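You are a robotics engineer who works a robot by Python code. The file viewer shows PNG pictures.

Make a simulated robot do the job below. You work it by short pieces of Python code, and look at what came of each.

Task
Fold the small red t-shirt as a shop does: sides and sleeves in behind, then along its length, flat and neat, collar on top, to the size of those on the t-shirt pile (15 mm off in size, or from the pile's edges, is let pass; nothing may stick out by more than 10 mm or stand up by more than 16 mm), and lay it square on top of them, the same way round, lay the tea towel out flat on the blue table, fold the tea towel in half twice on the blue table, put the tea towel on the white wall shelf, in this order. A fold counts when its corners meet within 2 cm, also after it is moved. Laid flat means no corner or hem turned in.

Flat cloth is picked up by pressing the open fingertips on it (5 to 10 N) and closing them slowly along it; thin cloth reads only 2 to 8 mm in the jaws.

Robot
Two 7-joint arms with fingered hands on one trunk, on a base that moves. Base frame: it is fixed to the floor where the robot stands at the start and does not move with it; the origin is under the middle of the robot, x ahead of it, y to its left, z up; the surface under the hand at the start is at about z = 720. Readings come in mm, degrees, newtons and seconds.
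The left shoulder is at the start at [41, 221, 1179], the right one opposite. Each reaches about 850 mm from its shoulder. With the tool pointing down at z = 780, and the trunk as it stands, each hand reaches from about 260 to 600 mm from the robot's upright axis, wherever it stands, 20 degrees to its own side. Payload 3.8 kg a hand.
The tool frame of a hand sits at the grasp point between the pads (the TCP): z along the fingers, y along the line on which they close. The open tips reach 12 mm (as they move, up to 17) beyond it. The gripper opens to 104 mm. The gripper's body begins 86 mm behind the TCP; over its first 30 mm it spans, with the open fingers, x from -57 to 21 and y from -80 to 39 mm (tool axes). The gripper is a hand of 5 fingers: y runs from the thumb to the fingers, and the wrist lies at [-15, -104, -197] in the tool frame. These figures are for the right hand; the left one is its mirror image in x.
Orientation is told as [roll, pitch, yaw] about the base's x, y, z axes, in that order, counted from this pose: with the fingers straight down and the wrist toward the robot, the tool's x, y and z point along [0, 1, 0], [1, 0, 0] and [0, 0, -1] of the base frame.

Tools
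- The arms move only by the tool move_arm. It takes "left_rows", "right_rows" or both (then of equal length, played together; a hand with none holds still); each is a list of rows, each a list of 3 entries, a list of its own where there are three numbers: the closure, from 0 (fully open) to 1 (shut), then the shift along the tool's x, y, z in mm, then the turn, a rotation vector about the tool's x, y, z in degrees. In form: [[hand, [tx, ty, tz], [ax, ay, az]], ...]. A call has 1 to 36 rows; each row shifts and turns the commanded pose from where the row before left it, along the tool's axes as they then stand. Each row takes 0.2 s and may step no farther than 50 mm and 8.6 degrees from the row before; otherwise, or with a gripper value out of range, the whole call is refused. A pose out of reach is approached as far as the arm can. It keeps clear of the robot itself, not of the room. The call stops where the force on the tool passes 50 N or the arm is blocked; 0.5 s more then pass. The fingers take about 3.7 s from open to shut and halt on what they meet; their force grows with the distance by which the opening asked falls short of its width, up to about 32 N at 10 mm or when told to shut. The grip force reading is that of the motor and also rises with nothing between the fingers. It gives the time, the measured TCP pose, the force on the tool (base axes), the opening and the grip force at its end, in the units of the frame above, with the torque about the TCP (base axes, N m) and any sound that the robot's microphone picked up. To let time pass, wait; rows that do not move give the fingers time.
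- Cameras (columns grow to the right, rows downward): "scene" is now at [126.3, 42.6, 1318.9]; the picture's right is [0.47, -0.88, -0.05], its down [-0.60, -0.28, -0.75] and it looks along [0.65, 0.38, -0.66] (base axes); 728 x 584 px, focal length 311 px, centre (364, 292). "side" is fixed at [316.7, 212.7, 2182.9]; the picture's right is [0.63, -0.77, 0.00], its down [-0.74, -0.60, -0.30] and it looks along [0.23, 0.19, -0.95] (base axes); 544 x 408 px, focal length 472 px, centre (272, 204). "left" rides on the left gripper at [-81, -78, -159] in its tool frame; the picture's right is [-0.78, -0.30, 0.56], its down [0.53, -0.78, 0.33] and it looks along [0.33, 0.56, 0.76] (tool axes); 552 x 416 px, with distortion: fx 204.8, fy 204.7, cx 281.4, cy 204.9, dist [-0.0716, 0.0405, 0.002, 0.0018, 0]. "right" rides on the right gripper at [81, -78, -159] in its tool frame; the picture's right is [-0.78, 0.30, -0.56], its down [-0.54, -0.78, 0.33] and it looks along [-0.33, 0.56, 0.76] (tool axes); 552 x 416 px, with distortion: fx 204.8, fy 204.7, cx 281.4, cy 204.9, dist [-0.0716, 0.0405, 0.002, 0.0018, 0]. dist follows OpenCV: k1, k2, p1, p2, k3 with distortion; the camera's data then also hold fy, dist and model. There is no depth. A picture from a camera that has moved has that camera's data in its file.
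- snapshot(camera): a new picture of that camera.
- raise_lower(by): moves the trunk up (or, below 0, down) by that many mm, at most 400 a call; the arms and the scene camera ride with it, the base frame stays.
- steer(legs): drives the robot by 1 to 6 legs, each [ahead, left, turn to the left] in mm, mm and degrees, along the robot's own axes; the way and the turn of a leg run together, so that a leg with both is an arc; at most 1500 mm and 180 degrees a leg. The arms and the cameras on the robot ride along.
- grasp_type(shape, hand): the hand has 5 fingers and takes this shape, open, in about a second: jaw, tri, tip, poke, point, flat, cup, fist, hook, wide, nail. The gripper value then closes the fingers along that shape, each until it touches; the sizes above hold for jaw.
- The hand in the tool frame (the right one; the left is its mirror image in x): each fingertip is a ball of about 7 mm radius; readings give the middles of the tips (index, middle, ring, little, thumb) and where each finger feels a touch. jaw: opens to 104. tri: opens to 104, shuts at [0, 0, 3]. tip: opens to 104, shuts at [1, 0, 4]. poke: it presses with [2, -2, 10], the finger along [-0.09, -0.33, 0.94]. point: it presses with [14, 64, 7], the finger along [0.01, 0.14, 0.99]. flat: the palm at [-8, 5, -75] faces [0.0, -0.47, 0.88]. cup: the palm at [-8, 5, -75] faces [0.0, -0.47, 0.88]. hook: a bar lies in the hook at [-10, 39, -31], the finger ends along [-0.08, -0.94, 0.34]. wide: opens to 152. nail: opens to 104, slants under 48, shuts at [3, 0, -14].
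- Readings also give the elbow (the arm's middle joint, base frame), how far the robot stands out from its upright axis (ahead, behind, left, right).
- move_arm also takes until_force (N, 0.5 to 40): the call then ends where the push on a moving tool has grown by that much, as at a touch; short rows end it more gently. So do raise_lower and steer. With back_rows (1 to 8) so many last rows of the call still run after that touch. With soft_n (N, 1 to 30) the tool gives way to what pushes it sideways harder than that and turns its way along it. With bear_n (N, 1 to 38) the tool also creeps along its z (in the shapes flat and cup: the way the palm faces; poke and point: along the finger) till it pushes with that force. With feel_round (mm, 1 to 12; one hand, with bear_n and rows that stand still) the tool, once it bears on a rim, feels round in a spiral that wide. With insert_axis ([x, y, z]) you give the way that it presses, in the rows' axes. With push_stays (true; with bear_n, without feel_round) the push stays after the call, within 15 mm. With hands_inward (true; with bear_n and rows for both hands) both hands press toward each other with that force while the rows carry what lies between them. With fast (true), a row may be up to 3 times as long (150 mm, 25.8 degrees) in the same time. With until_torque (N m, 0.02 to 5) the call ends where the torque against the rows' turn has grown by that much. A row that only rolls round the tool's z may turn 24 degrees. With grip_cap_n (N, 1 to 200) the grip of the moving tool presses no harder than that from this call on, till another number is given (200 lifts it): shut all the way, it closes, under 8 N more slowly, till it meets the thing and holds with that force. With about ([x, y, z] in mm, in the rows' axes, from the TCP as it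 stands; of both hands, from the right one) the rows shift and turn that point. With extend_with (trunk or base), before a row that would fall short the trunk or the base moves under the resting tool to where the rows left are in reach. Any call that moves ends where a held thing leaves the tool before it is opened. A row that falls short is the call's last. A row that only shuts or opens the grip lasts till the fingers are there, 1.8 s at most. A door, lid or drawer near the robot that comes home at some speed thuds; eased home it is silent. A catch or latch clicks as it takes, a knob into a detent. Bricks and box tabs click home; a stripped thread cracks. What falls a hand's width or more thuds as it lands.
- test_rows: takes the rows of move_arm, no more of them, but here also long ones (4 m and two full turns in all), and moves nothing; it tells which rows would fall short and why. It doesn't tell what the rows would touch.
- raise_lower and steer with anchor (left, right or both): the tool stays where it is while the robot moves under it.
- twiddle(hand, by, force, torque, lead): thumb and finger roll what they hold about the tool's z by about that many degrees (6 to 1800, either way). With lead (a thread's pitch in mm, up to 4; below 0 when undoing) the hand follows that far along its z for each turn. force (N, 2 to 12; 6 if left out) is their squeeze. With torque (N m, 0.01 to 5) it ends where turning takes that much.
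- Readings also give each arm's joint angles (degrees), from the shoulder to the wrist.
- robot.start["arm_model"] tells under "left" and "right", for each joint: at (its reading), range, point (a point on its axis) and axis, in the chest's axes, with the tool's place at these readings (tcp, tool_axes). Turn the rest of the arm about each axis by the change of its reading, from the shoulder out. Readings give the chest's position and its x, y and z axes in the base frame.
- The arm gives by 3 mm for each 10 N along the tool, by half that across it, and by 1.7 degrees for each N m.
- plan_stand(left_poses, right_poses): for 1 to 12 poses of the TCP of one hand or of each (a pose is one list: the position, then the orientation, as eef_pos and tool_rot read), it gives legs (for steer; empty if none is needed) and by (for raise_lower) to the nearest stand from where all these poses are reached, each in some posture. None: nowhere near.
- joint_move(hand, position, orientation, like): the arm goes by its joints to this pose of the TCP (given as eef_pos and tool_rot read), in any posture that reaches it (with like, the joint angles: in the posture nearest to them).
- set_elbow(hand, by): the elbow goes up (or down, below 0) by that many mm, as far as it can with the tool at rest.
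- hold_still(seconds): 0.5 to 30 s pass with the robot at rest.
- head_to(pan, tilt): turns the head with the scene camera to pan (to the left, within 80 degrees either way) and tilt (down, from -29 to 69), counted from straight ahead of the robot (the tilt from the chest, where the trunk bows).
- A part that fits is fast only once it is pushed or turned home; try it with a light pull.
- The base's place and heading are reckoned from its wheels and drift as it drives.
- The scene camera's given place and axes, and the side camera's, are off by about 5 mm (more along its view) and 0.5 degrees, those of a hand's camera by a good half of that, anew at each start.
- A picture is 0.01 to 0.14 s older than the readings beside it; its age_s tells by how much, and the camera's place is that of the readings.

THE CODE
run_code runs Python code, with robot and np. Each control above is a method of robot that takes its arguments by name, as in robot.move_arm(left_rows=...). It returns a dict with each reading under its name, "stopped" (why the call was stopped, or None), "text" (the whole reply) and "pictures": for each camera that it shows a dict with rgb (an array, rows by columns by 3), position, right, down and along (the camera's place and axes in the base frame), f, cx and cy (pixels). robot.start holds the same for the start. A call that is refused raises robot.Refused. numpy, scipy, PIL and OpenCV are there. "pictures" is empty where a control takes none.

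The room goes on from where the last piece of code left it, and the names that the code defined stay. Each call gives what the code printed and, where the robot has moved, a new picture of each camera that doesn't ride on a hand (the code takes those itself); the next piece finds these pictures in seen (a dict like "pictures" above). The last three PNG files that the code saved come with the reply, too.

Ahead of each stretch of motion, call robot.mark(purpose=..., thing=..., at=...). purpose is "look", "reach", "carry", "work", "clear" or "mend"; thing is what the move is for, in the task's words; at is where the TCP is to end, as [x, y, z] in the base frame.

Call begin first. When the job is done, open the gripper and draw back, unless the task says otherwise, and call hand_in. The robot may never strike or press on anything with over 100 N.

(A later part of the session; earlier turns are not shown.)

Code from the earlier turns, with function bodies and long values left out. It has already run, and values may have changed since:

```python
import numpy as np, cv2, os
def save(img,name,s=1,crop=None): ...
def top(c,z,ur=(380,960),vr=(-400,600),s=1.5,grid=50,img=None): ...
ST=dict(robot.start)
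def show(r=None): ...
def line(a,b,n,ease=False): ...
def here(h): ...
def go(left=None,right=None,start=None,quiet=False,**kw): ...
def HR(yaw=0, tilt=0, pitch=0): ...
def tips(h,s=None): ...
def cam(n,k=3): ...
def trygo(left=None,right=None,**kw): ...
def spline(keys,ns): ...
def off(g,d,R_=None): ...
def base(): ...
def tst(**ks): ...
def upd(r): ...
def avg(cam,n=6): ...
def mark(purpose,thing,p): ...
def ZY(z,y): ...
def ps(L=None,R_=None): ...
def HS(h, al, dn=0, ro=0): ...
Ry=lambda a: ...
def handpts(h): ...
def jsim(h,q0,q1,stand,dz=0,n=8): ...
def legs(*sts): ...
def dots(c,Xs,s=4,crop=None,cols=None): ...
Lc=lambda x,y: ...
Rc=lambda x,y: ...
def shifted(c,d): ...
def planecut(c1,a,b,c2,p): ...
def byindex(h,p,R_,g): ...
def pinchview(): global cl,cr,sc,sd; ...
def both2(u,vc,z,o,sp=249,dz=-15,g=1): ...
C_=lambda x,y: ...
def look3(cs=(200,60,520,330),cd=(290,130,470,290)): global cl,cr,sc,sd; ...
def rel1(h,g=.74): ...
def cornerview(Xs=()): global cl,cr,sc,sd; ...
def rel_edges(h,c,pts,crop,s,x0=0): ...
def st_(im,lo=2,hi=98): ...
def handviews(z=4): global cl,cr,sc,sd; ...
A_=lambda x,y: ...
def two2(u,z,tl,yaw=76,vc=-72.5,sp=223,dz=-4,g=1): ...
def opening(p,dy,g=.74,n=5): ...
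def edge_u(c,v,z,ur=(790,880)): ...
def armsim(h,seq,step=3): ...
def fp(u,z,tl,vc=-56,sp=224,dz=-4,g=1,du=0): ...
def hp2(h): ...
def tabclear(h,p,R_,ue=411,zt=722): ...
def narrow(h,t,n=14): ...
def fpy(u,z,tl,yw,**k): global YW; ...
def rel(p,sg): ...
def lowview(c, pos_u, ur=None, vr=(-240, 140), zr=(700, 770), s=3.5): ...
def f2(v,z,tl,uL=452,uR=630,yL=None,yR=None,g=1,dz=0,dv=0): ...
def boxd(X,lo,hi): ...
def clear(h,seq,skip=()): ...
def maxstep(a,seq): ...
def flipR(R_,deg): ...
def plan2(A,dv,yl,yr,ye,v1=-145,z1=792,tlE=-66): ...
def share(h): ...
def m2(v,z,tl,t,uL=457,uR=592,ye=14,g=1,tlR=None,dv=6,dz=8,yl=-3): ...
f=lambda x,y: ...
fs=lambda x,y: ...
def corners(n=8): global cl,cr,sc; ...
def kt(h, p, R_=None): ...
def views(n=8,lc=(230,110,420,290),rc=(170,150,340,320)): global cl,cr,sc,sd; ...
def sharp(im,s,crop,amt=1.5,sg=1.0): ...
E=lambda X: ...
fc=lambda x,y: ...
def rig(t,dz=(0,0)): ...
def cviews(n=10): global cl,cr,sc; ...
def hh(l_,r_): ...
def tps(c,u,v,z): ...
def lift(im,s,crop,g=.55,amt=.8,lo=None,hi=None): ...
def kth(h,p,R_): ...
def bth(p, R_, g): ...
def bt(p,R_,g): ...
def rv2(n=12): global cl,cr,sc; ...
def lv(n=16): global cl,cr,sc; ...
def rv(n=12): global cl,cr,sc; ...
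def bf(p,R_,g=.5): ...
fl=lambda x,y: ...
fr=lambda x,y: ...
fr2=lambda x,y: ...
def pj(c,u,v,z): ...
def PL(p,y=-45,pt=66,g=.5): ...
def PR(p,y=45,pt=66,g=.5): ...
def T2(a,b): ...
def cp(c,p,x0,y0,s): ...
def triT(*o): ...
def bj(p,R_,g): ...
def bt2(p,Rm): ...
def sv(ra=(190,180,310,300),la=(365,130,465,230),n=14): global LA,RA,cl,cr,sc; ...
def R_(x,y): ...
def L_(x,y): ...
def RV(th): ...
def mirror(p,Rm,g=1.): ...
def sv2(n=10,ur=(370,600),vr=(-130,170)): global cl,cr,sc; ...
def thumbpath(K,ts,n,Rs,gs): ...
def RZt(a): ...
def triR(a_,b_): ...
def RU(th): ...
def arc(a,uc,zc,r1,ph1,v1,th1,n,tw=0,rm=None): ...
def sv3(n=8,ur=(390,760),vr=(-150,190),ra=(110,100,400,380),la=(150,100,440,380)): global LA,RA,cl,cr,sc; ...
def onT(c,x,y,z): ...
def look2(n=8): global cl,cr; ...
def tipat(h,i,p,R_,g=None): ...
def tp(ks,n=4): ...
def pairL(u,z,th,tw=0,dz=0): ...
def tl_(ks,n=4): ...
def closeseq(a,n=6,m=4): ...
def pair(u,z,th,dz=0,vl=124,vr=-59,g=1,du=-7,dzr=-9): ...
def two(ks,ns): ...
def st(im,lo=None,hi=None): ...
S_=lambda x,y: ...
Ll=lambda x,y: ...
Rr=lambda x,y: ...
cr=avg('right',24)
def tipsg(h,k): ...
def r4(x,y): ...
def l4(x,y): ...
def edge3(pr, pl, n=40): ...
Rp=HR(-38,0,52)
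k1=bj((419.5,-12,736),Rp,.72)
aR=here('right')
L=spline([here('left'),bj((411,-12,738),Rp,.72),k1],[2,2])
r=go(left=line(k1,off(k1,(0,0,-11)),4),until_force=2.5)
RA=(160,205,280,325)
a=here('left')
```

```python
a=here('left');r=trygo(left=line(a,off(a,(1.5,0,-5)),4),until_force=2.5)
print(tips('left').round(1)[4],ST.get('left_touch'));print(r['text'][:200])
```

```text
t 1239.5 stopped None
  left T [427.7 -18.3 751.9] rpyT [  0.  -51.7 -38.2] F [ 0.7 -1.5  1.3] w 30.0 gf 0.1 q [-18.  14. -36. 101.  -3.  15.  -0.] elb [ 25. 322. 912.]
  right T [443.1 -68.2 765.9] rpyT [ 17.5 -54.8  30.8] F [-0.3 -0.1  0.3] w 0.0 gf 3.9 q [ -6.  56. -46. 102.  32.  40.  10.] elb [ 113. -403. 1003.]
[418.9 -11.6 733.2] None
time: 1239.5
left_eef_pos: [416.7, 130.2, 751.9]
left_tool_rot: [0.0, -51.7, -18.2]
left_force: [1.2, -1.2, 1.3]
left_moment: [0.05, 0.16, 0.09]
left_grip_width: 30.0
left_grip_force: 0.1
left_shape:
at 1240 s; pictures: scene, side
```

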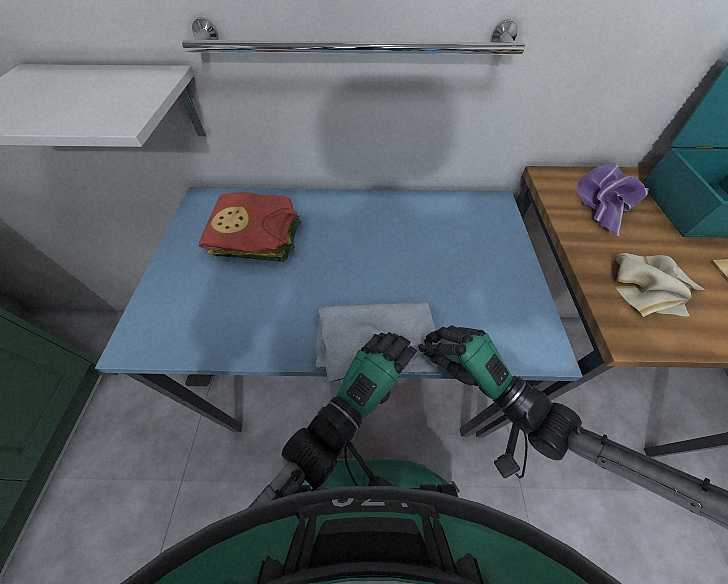

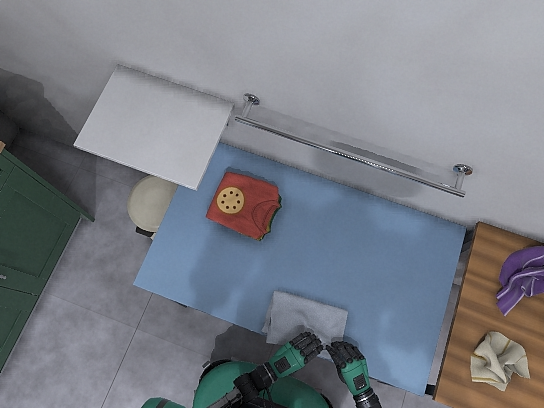

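```python
print(r['text'][-900:]);print(list(r.keys()))
a=here('left');print('cam',(a[0]+a[1]@np.array([-81,-78,-159])).round(),'wrist',(a[0]+a[1]@np.array([15,-104,-197])).round())
sc=cam('scene',8);save(lift(sc['rgb'],4,(230,320,520,560),.6,.5),'a.png')
sd=cam('side',8);save(lift(sd['rgb'],6,(180,280,380,408),.6,.5),'b.png')
```

```text
], [-0.1, -21.6, 2.9]]
left_joint angles: [-18.4, 13.7, -35.8, 101.3, -3.4, 14.8, -0.5]
left_elbow: [-78.0, 312.0, 912.0]
right_eef_pos: [448.2, 88.6, 765.9]
right_tool_rot: [17.5, -54.8, 50.8]
right_force: [-0.3, -0.2, 0.3]
right_moment: [-0.07, 0.01, -0.05]
right_grip_width: 0.0
right_grip_force: 3.9
right_shape: jaw
right_fingertips: [[6.9, 2.9, 3.1], [-12.1, 2.9, 3.9], [-28.0, -0.3, 1.0], [-43.8, 2.2, -12.4], [-0.4, -10.0, 3.6]]
right_joint angles: [-5.5, 56.1, -46.1, 101.6, 32.1, 39.8, 9.7]
right_elbow: [253.0, -339.1, 1002.9]
left joints allow a turn about the tool's z of: [140.0, 0.0]
trunk travel left (down, up): [-260.0, 197.0]
robot x, y, heading: [72.5, 73.5, 20.5]
stands out: [390.0, 380.0, 360.0, 530.0]
chest position: [71.9, 75.5, 1187.8]
chest axes: [[0.9313, 0.3494, -0.1028], [-0.3513, 0.9363, 0.0001], [0.0963, 0.0361, 0.9947]]
head pan, tilt: [-0.1, 49.9]
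stops so far: 1
['stopped', 'text', 'time', 'left_eef_pos', 'left_tool_rot', 'left_force', 'left_moment', 'left_grip_width', 'left_grip_force', 'left_shape', 'left_fingertips', 'left_joint angles', 'left_elbow', 'right_eef_pos', 'right_tool_rot', 'right_force', 'right_moment', 'right_grip_width', 'right_grip_force', 'right_shape', 'right_fingertips', 'right_joint angles', 'right_elbow', "left joints allow a turn about the tool's z of", 'trunk travel left (down, up)', 'robot x, y, heading', 'stands out', 'chest position', 'chest axes', 'head pan, tilt', 'stops so far', 'pictures']
cam [242.  25. 789.] wrist [265. 129. 792.]
at 1240 s; pictures: a.png, b.png
```

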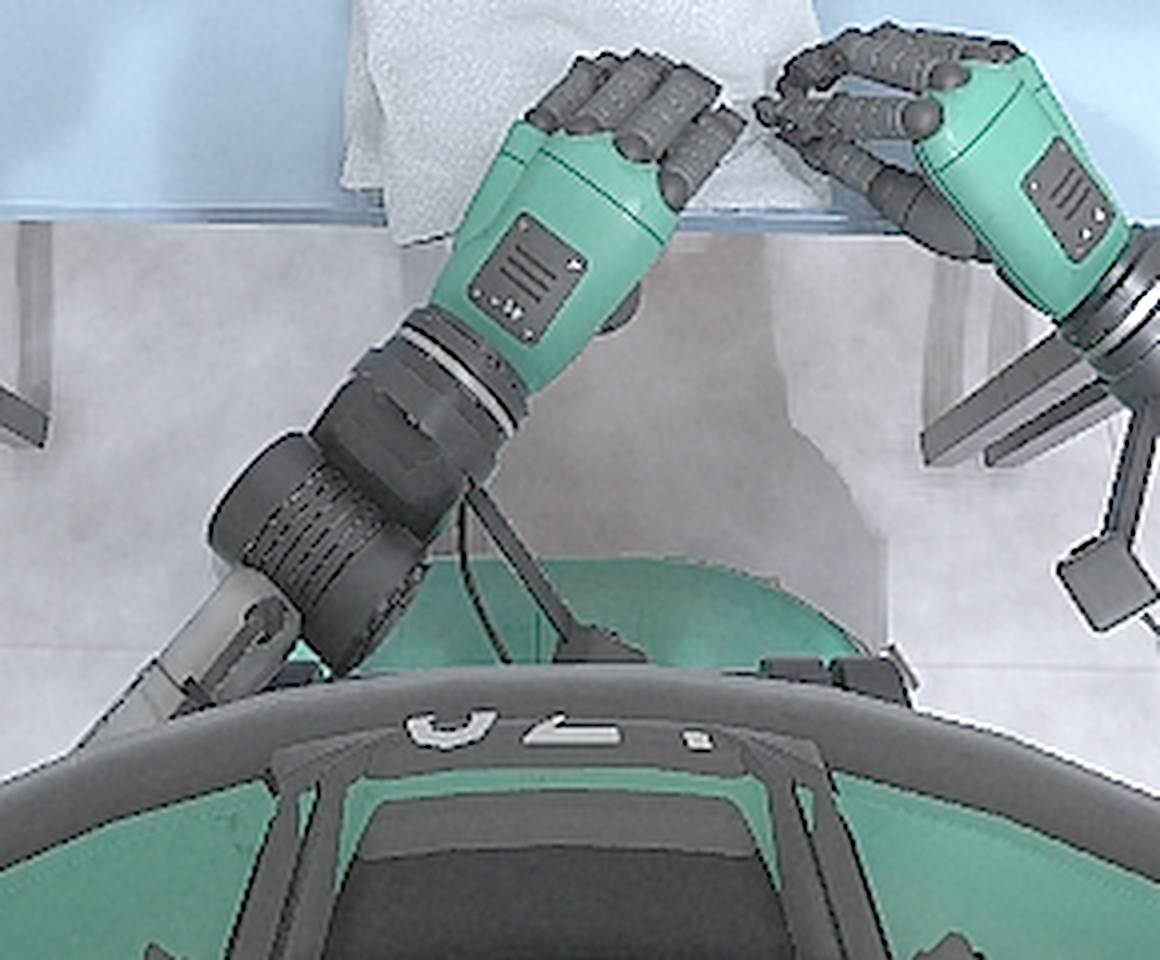

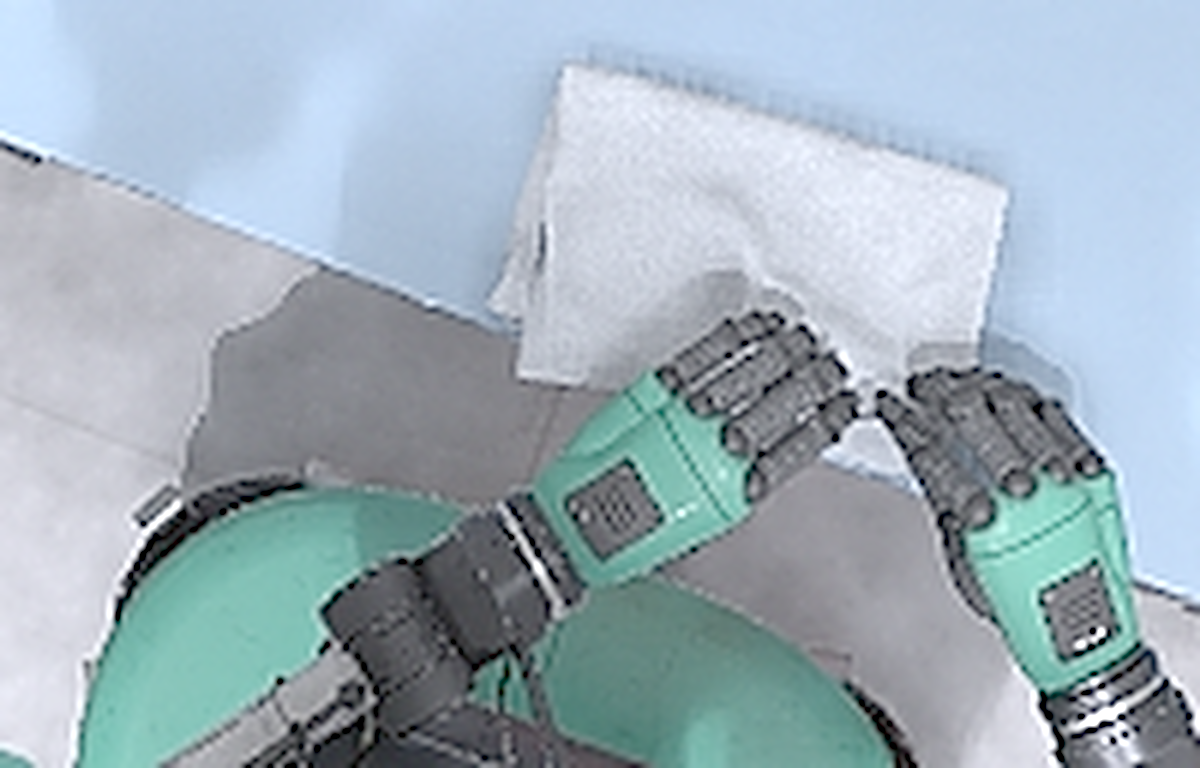

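```python
r=upd(robot.set_elbow(hand='left',by=35));show()
a=here('left');print(tips('left').round(1)[4])
print(tst(left=[off(a,(0,0,-14))]))
```

```text
t 1241.9 stopped None
  left T [427.5 -18.4 752. ] rpyT [ -0.1 -51.4 -37.7] F [ 1.  -1.9  1.6] w 28.5 gf 0.0 q [ 26.  35. -91. 102.  92.  48. -60.] elb [210. 415. 945.]
  right T [443.  -68.2 766. ] rpyT [ 17.5 -54.8  30.8] F [-0.1  0.3  0.3] w 0.0 gf 3.7 q [ -6.  56. -46. 102.  32.  40.  10.] elb [ 113. -403. 1003.]
[418.6 -11.6 733.3]
left hand would fall short: row 2, 3, 4 (row 2: the arm would meet the robot's body; short by 3.0 mm and 0.0 degrees; the last pose is in reach with the trunk moved by -50.0 mm; with extend_with the robot looks for a place from which the rows are in reach)
at 1242 s; pictures: scene, side
```

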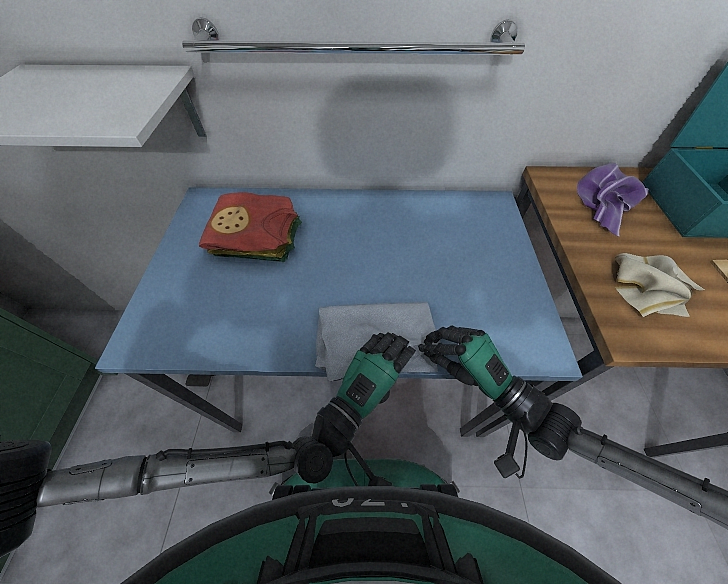

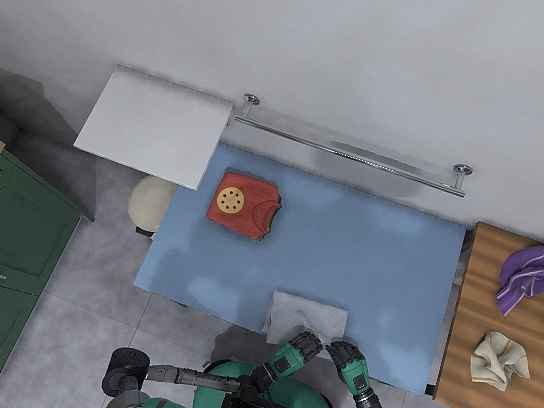

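```python
print([j['range'] for j in robot.start['arm_model']['left']['joints']] if 'joints' in robot.start['arm_model']['left'] else robot.start['arm_model']['left'].keys())
t0=tips('left')[4]
for yaw,p in [(-38,47),(-41,48),(-42,50),(-40,45)]:
    Rq=HR(yaw,0,p);k=tipat('left',4,(420,-9,733),Rq);k2=off(k,(0,0,-10))
    print(yaw,p,(k2[0]+Rq@np.array([-81,-78,-159])).round(),tipsg('left',k)[0].round(),tst(left=[k,k2])[:120])
```

```text
dict_keys(['at', 'range', 'point', 'axis', 'slides', 'tcp', 'tool_axes'])
-38 47 [247.  24. 792.] [440. -32. 764.] every row is in reach
-41 48 [248.  34. 789.] [439. -33. 764.] every row is in reach
-42 50 [247.  38. 784.] [437. -32. 765.] every row is in reach
-40 45 [250.  28. 798.] [440. -34. 763.] every row is in reach
at 1242 s; pictures: scene, side
```

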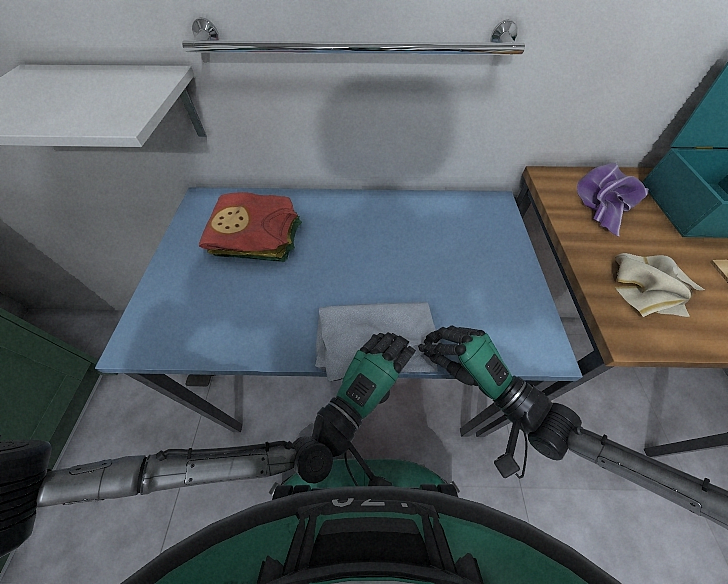

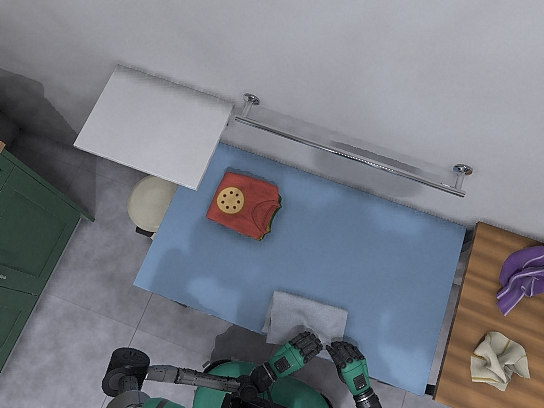

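```python
print(robot.start['arm_model']['left']['range'])
Rp=HR(-42,0,49);k=tipat('left',4,(420,-9,733),Rp)
r=trygo(left=line(here('left'),k,2)+line(k,off(k,(0,0,-10)),4),until_force=2.5)
print(tips('left').round(1)[4],ST.get('left_touch'));sv3(10,(370,600),(-130,180))
```

```text
[[-66.0, 170.0], [-23.0, 147.0], [-147.0, 147.0], [2.0, 144.0], [-164.0, 164.0], [-115.0, 115.0], [-172.0, 172.0]]
t 1243.3 stopped stopped in row 5 (left hand): the force on the tool changed by as much as was asked; the commanded pose now lies on the row's line, as far along as the tool got
  left T [429.6 -16.6 750.9] rpyT [ -0.1 -49.  -42. ] F [ 1.3 -1.9  3.2] w 31.2 gf 0.1 q [ 29.  38. -91. 103.  93.  42. -59.] elb [218. 426. 954.]
  right T [443.1 -68.2 765.9] rpyT [ 17.5 -54.9  30.8] F [-0.1  0.3  0.3] w 0.0 gf 3.8 q [ -6.  56. -46. 102.  32.  40.  10.] elb [ 113. -403. 1003.]
[419.9  -7.9 733.1] None
at 1243 s; pictures: scene, side, a.png, b.png, c.png
```

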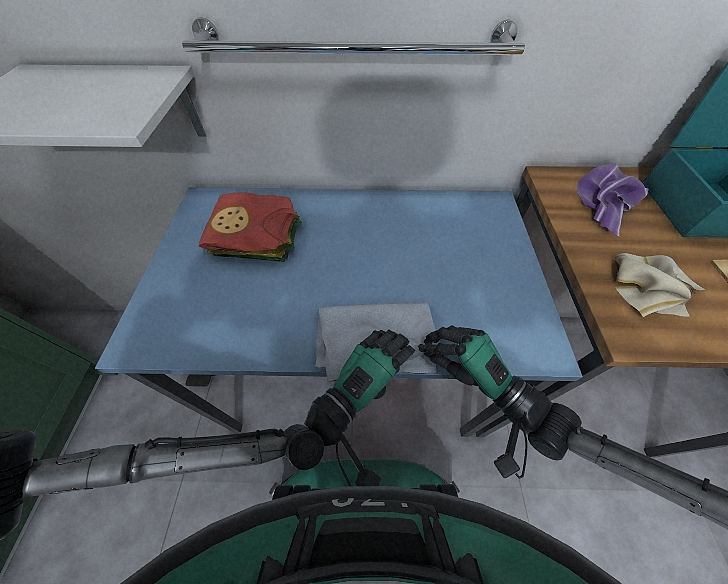

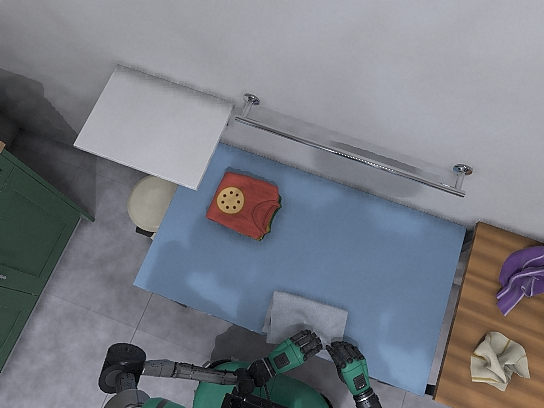

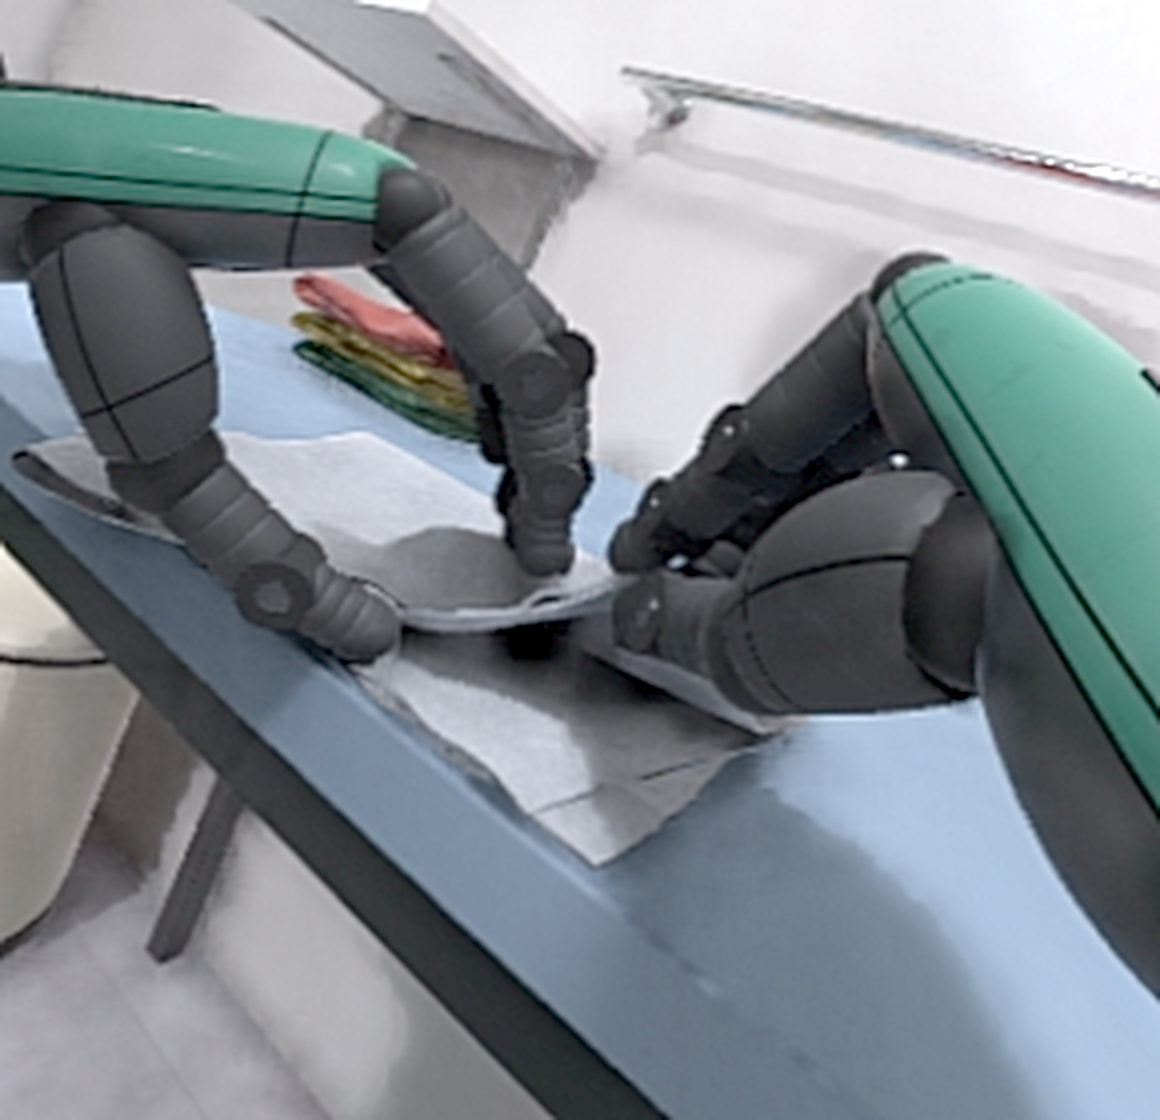

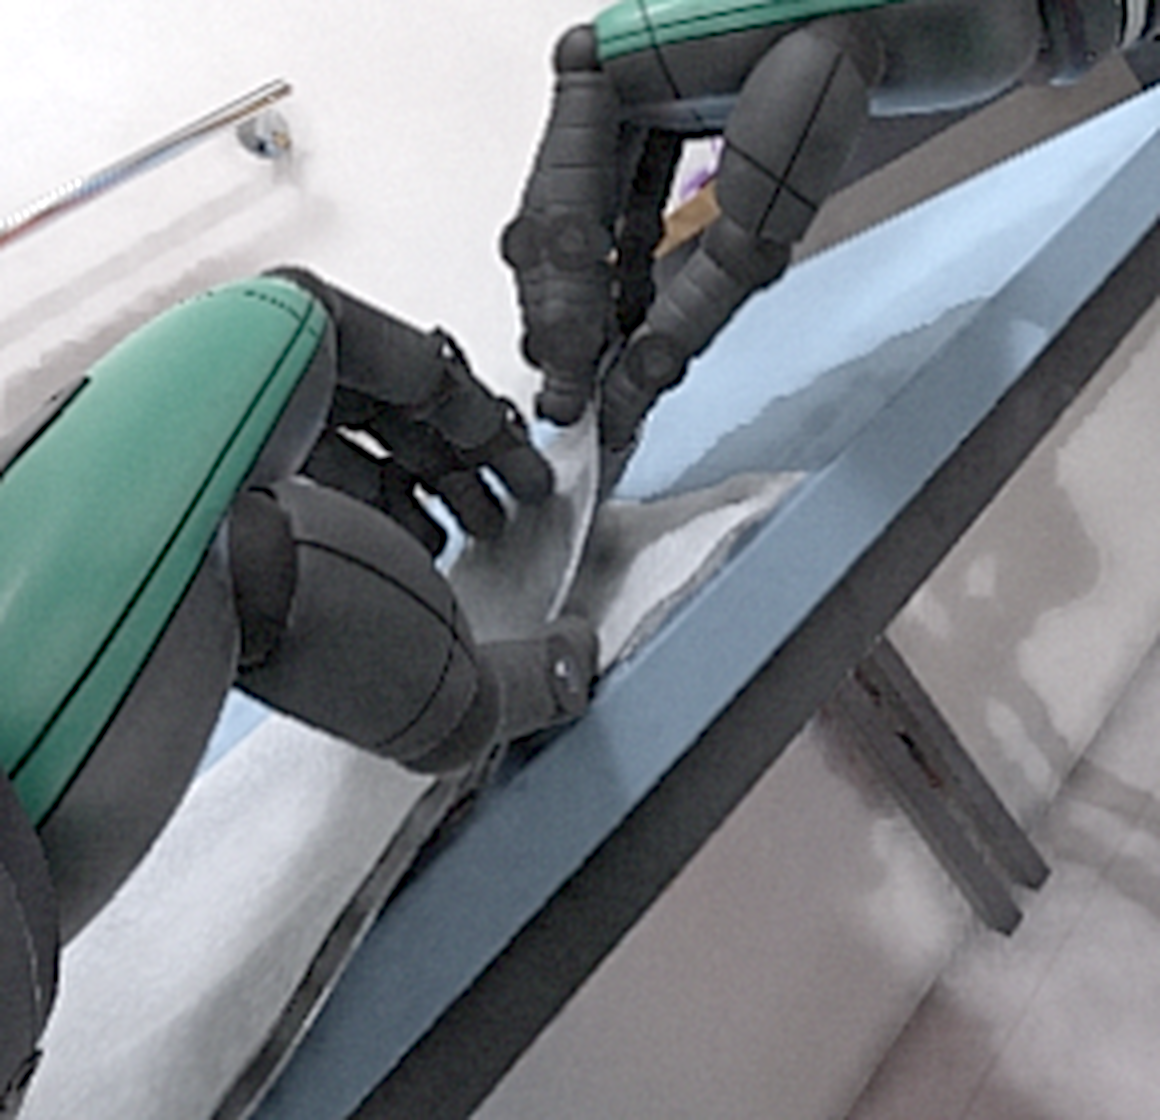

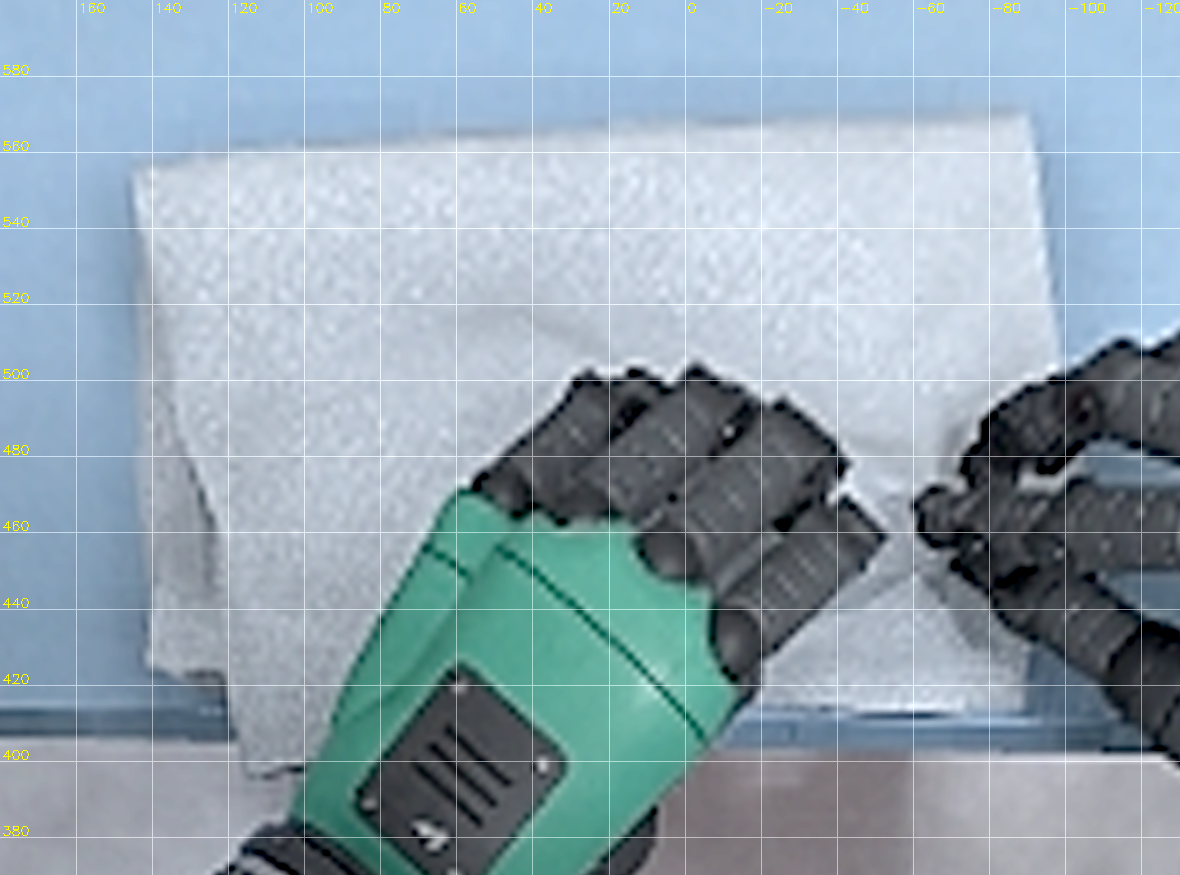

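```python
aR=here('right');kR=(np.array([429,-66,770.]),aR[1],1)
mark('work','tea towel',kR[0])
r=trygo(right=line(aR,kR,7,True))
sv3(10,(370,600),(-130,180))
```

```text
t 1245.1 stopped None
  left T [429.5 -16.8 751.4] rpyT [ -0.2 -49.  -41.9] F [ 1.1 -2.3  4.3] w 30.4 gf 0.0 q [ 29.  38. -91. 103.  93.  42. -59.] elb [217. 426. 954.]
  right T [429.  -66.5 770.2] rpyT [ 17.4 -54.8  30.8] F [-0.2 -0.2  0. ] w 0.0 gf 4.2 q [ -8.  57. -45. 104.  33.  40.   8.] elb [ 106. -407. 1009.]
at 1245 s; pictures: scene, side, a.png, b.png, c.png
```

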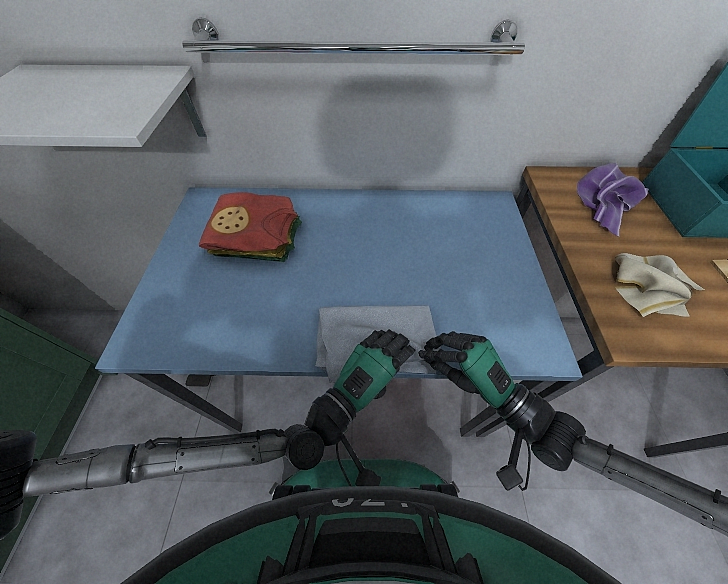

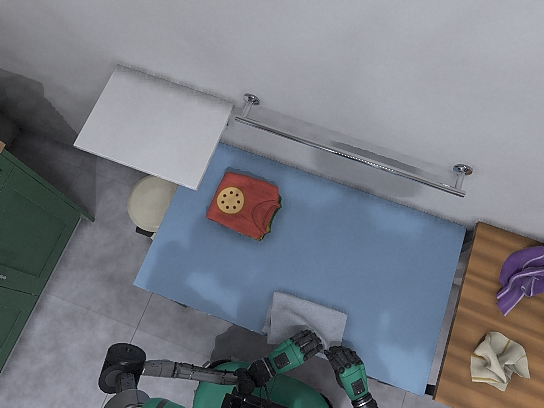

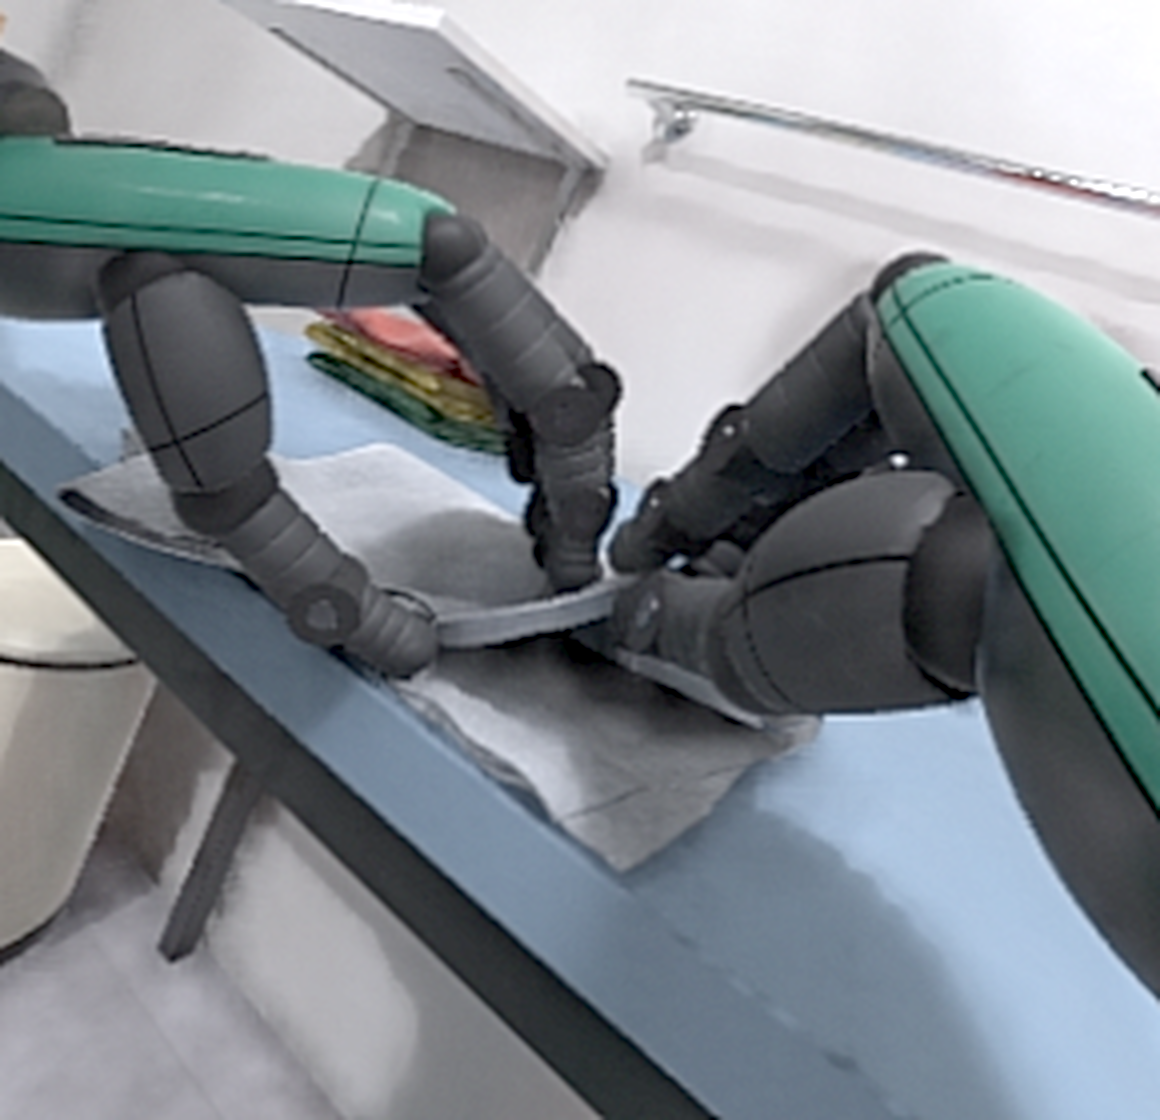

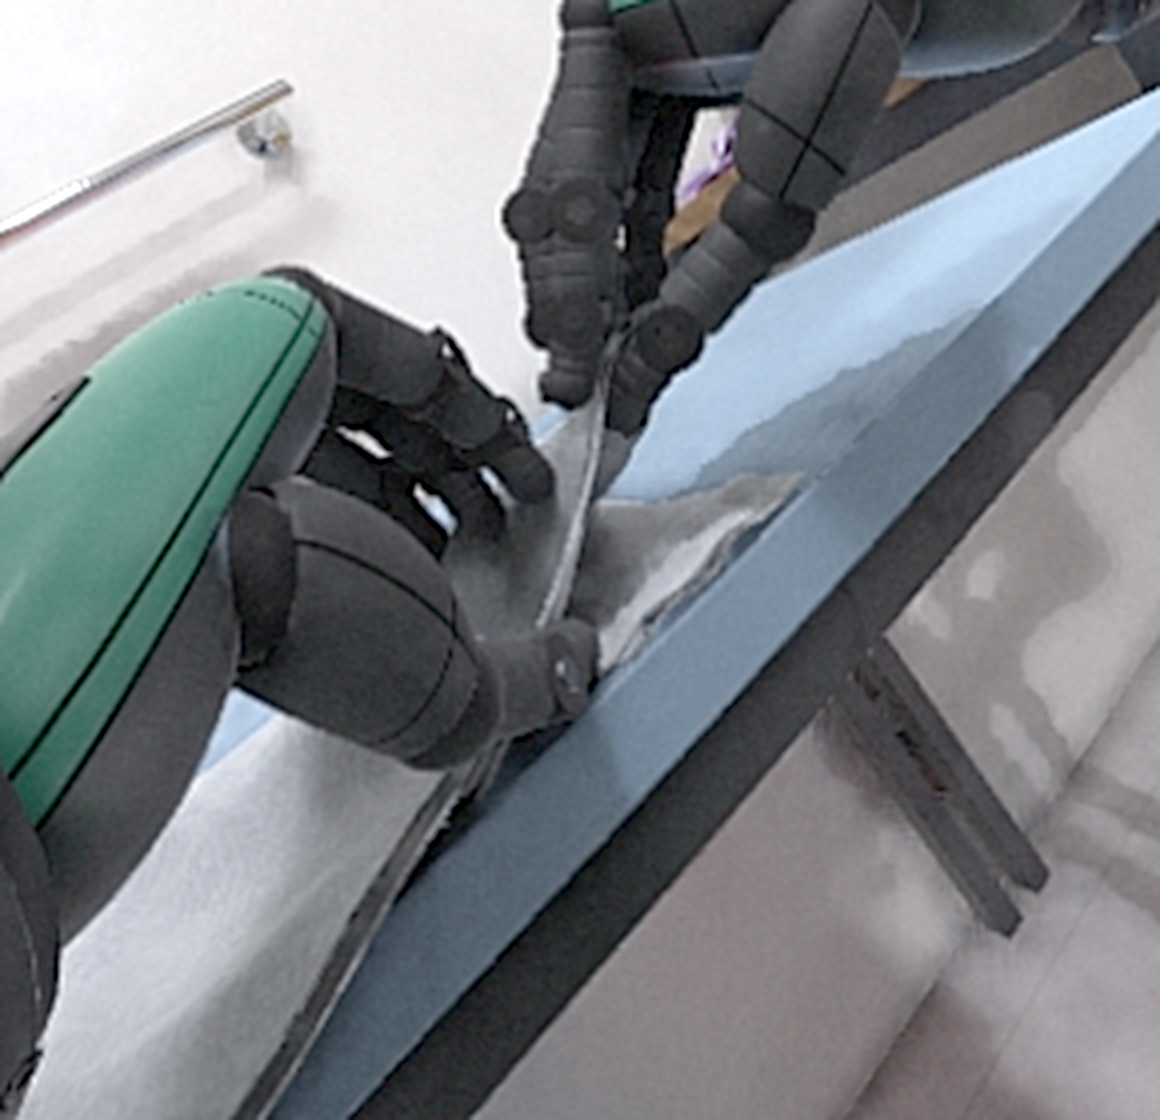

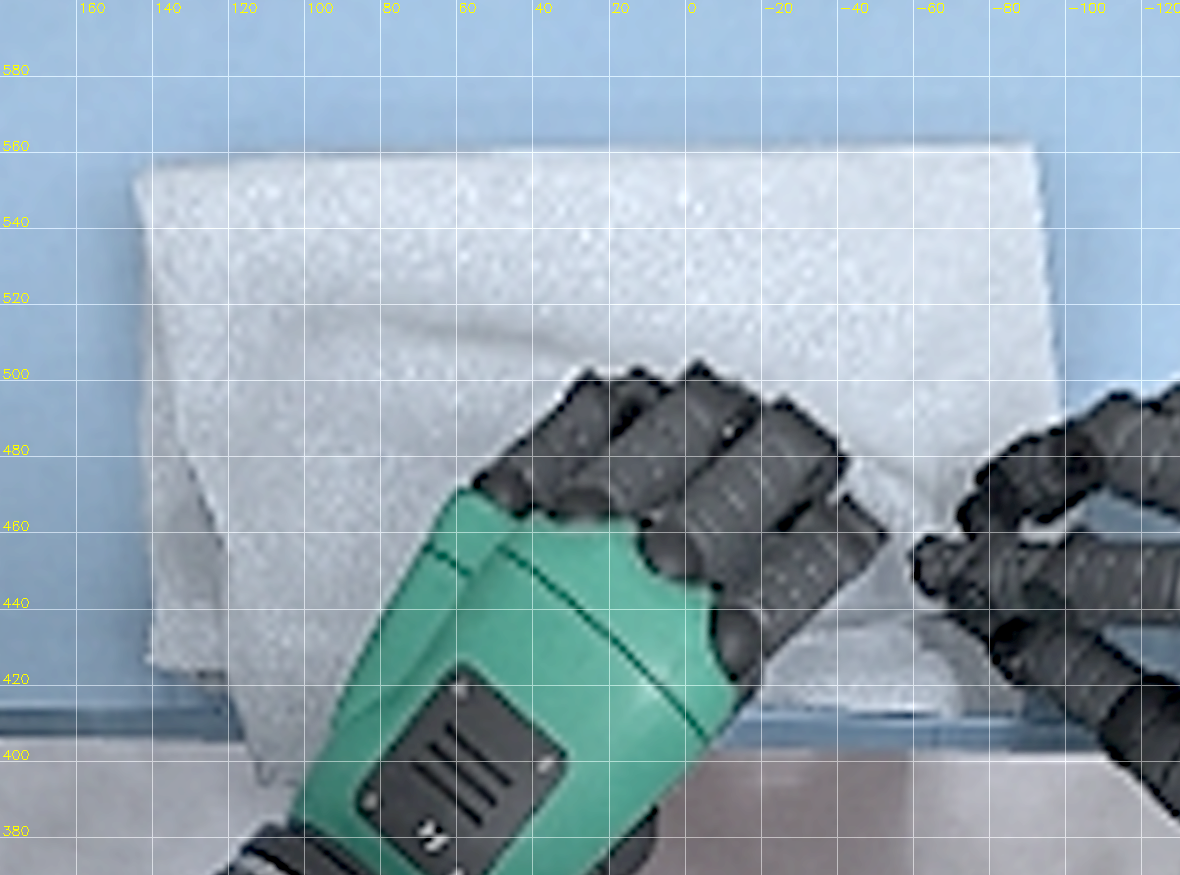

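```python
cr=avg('right',24);cl=avg('left',24);sc=cam('scene',24)
RA=(210,230,330,330);LA=(270,170,370,270)
save(lift(cr['rgb'],10,RA,.8,.8),'a.png');save(lift(cl['rgb'],11,LA,.8,.8),'b.png')
im=top(sc,722,(395,470),(-115,-20),11,10);save(lift(im,1,(0,0,im.shape[1],im.shape[0]),.9,0),'c.png')
```

```text
at 1245 s; pictures: a.png, b.png, c.png
```

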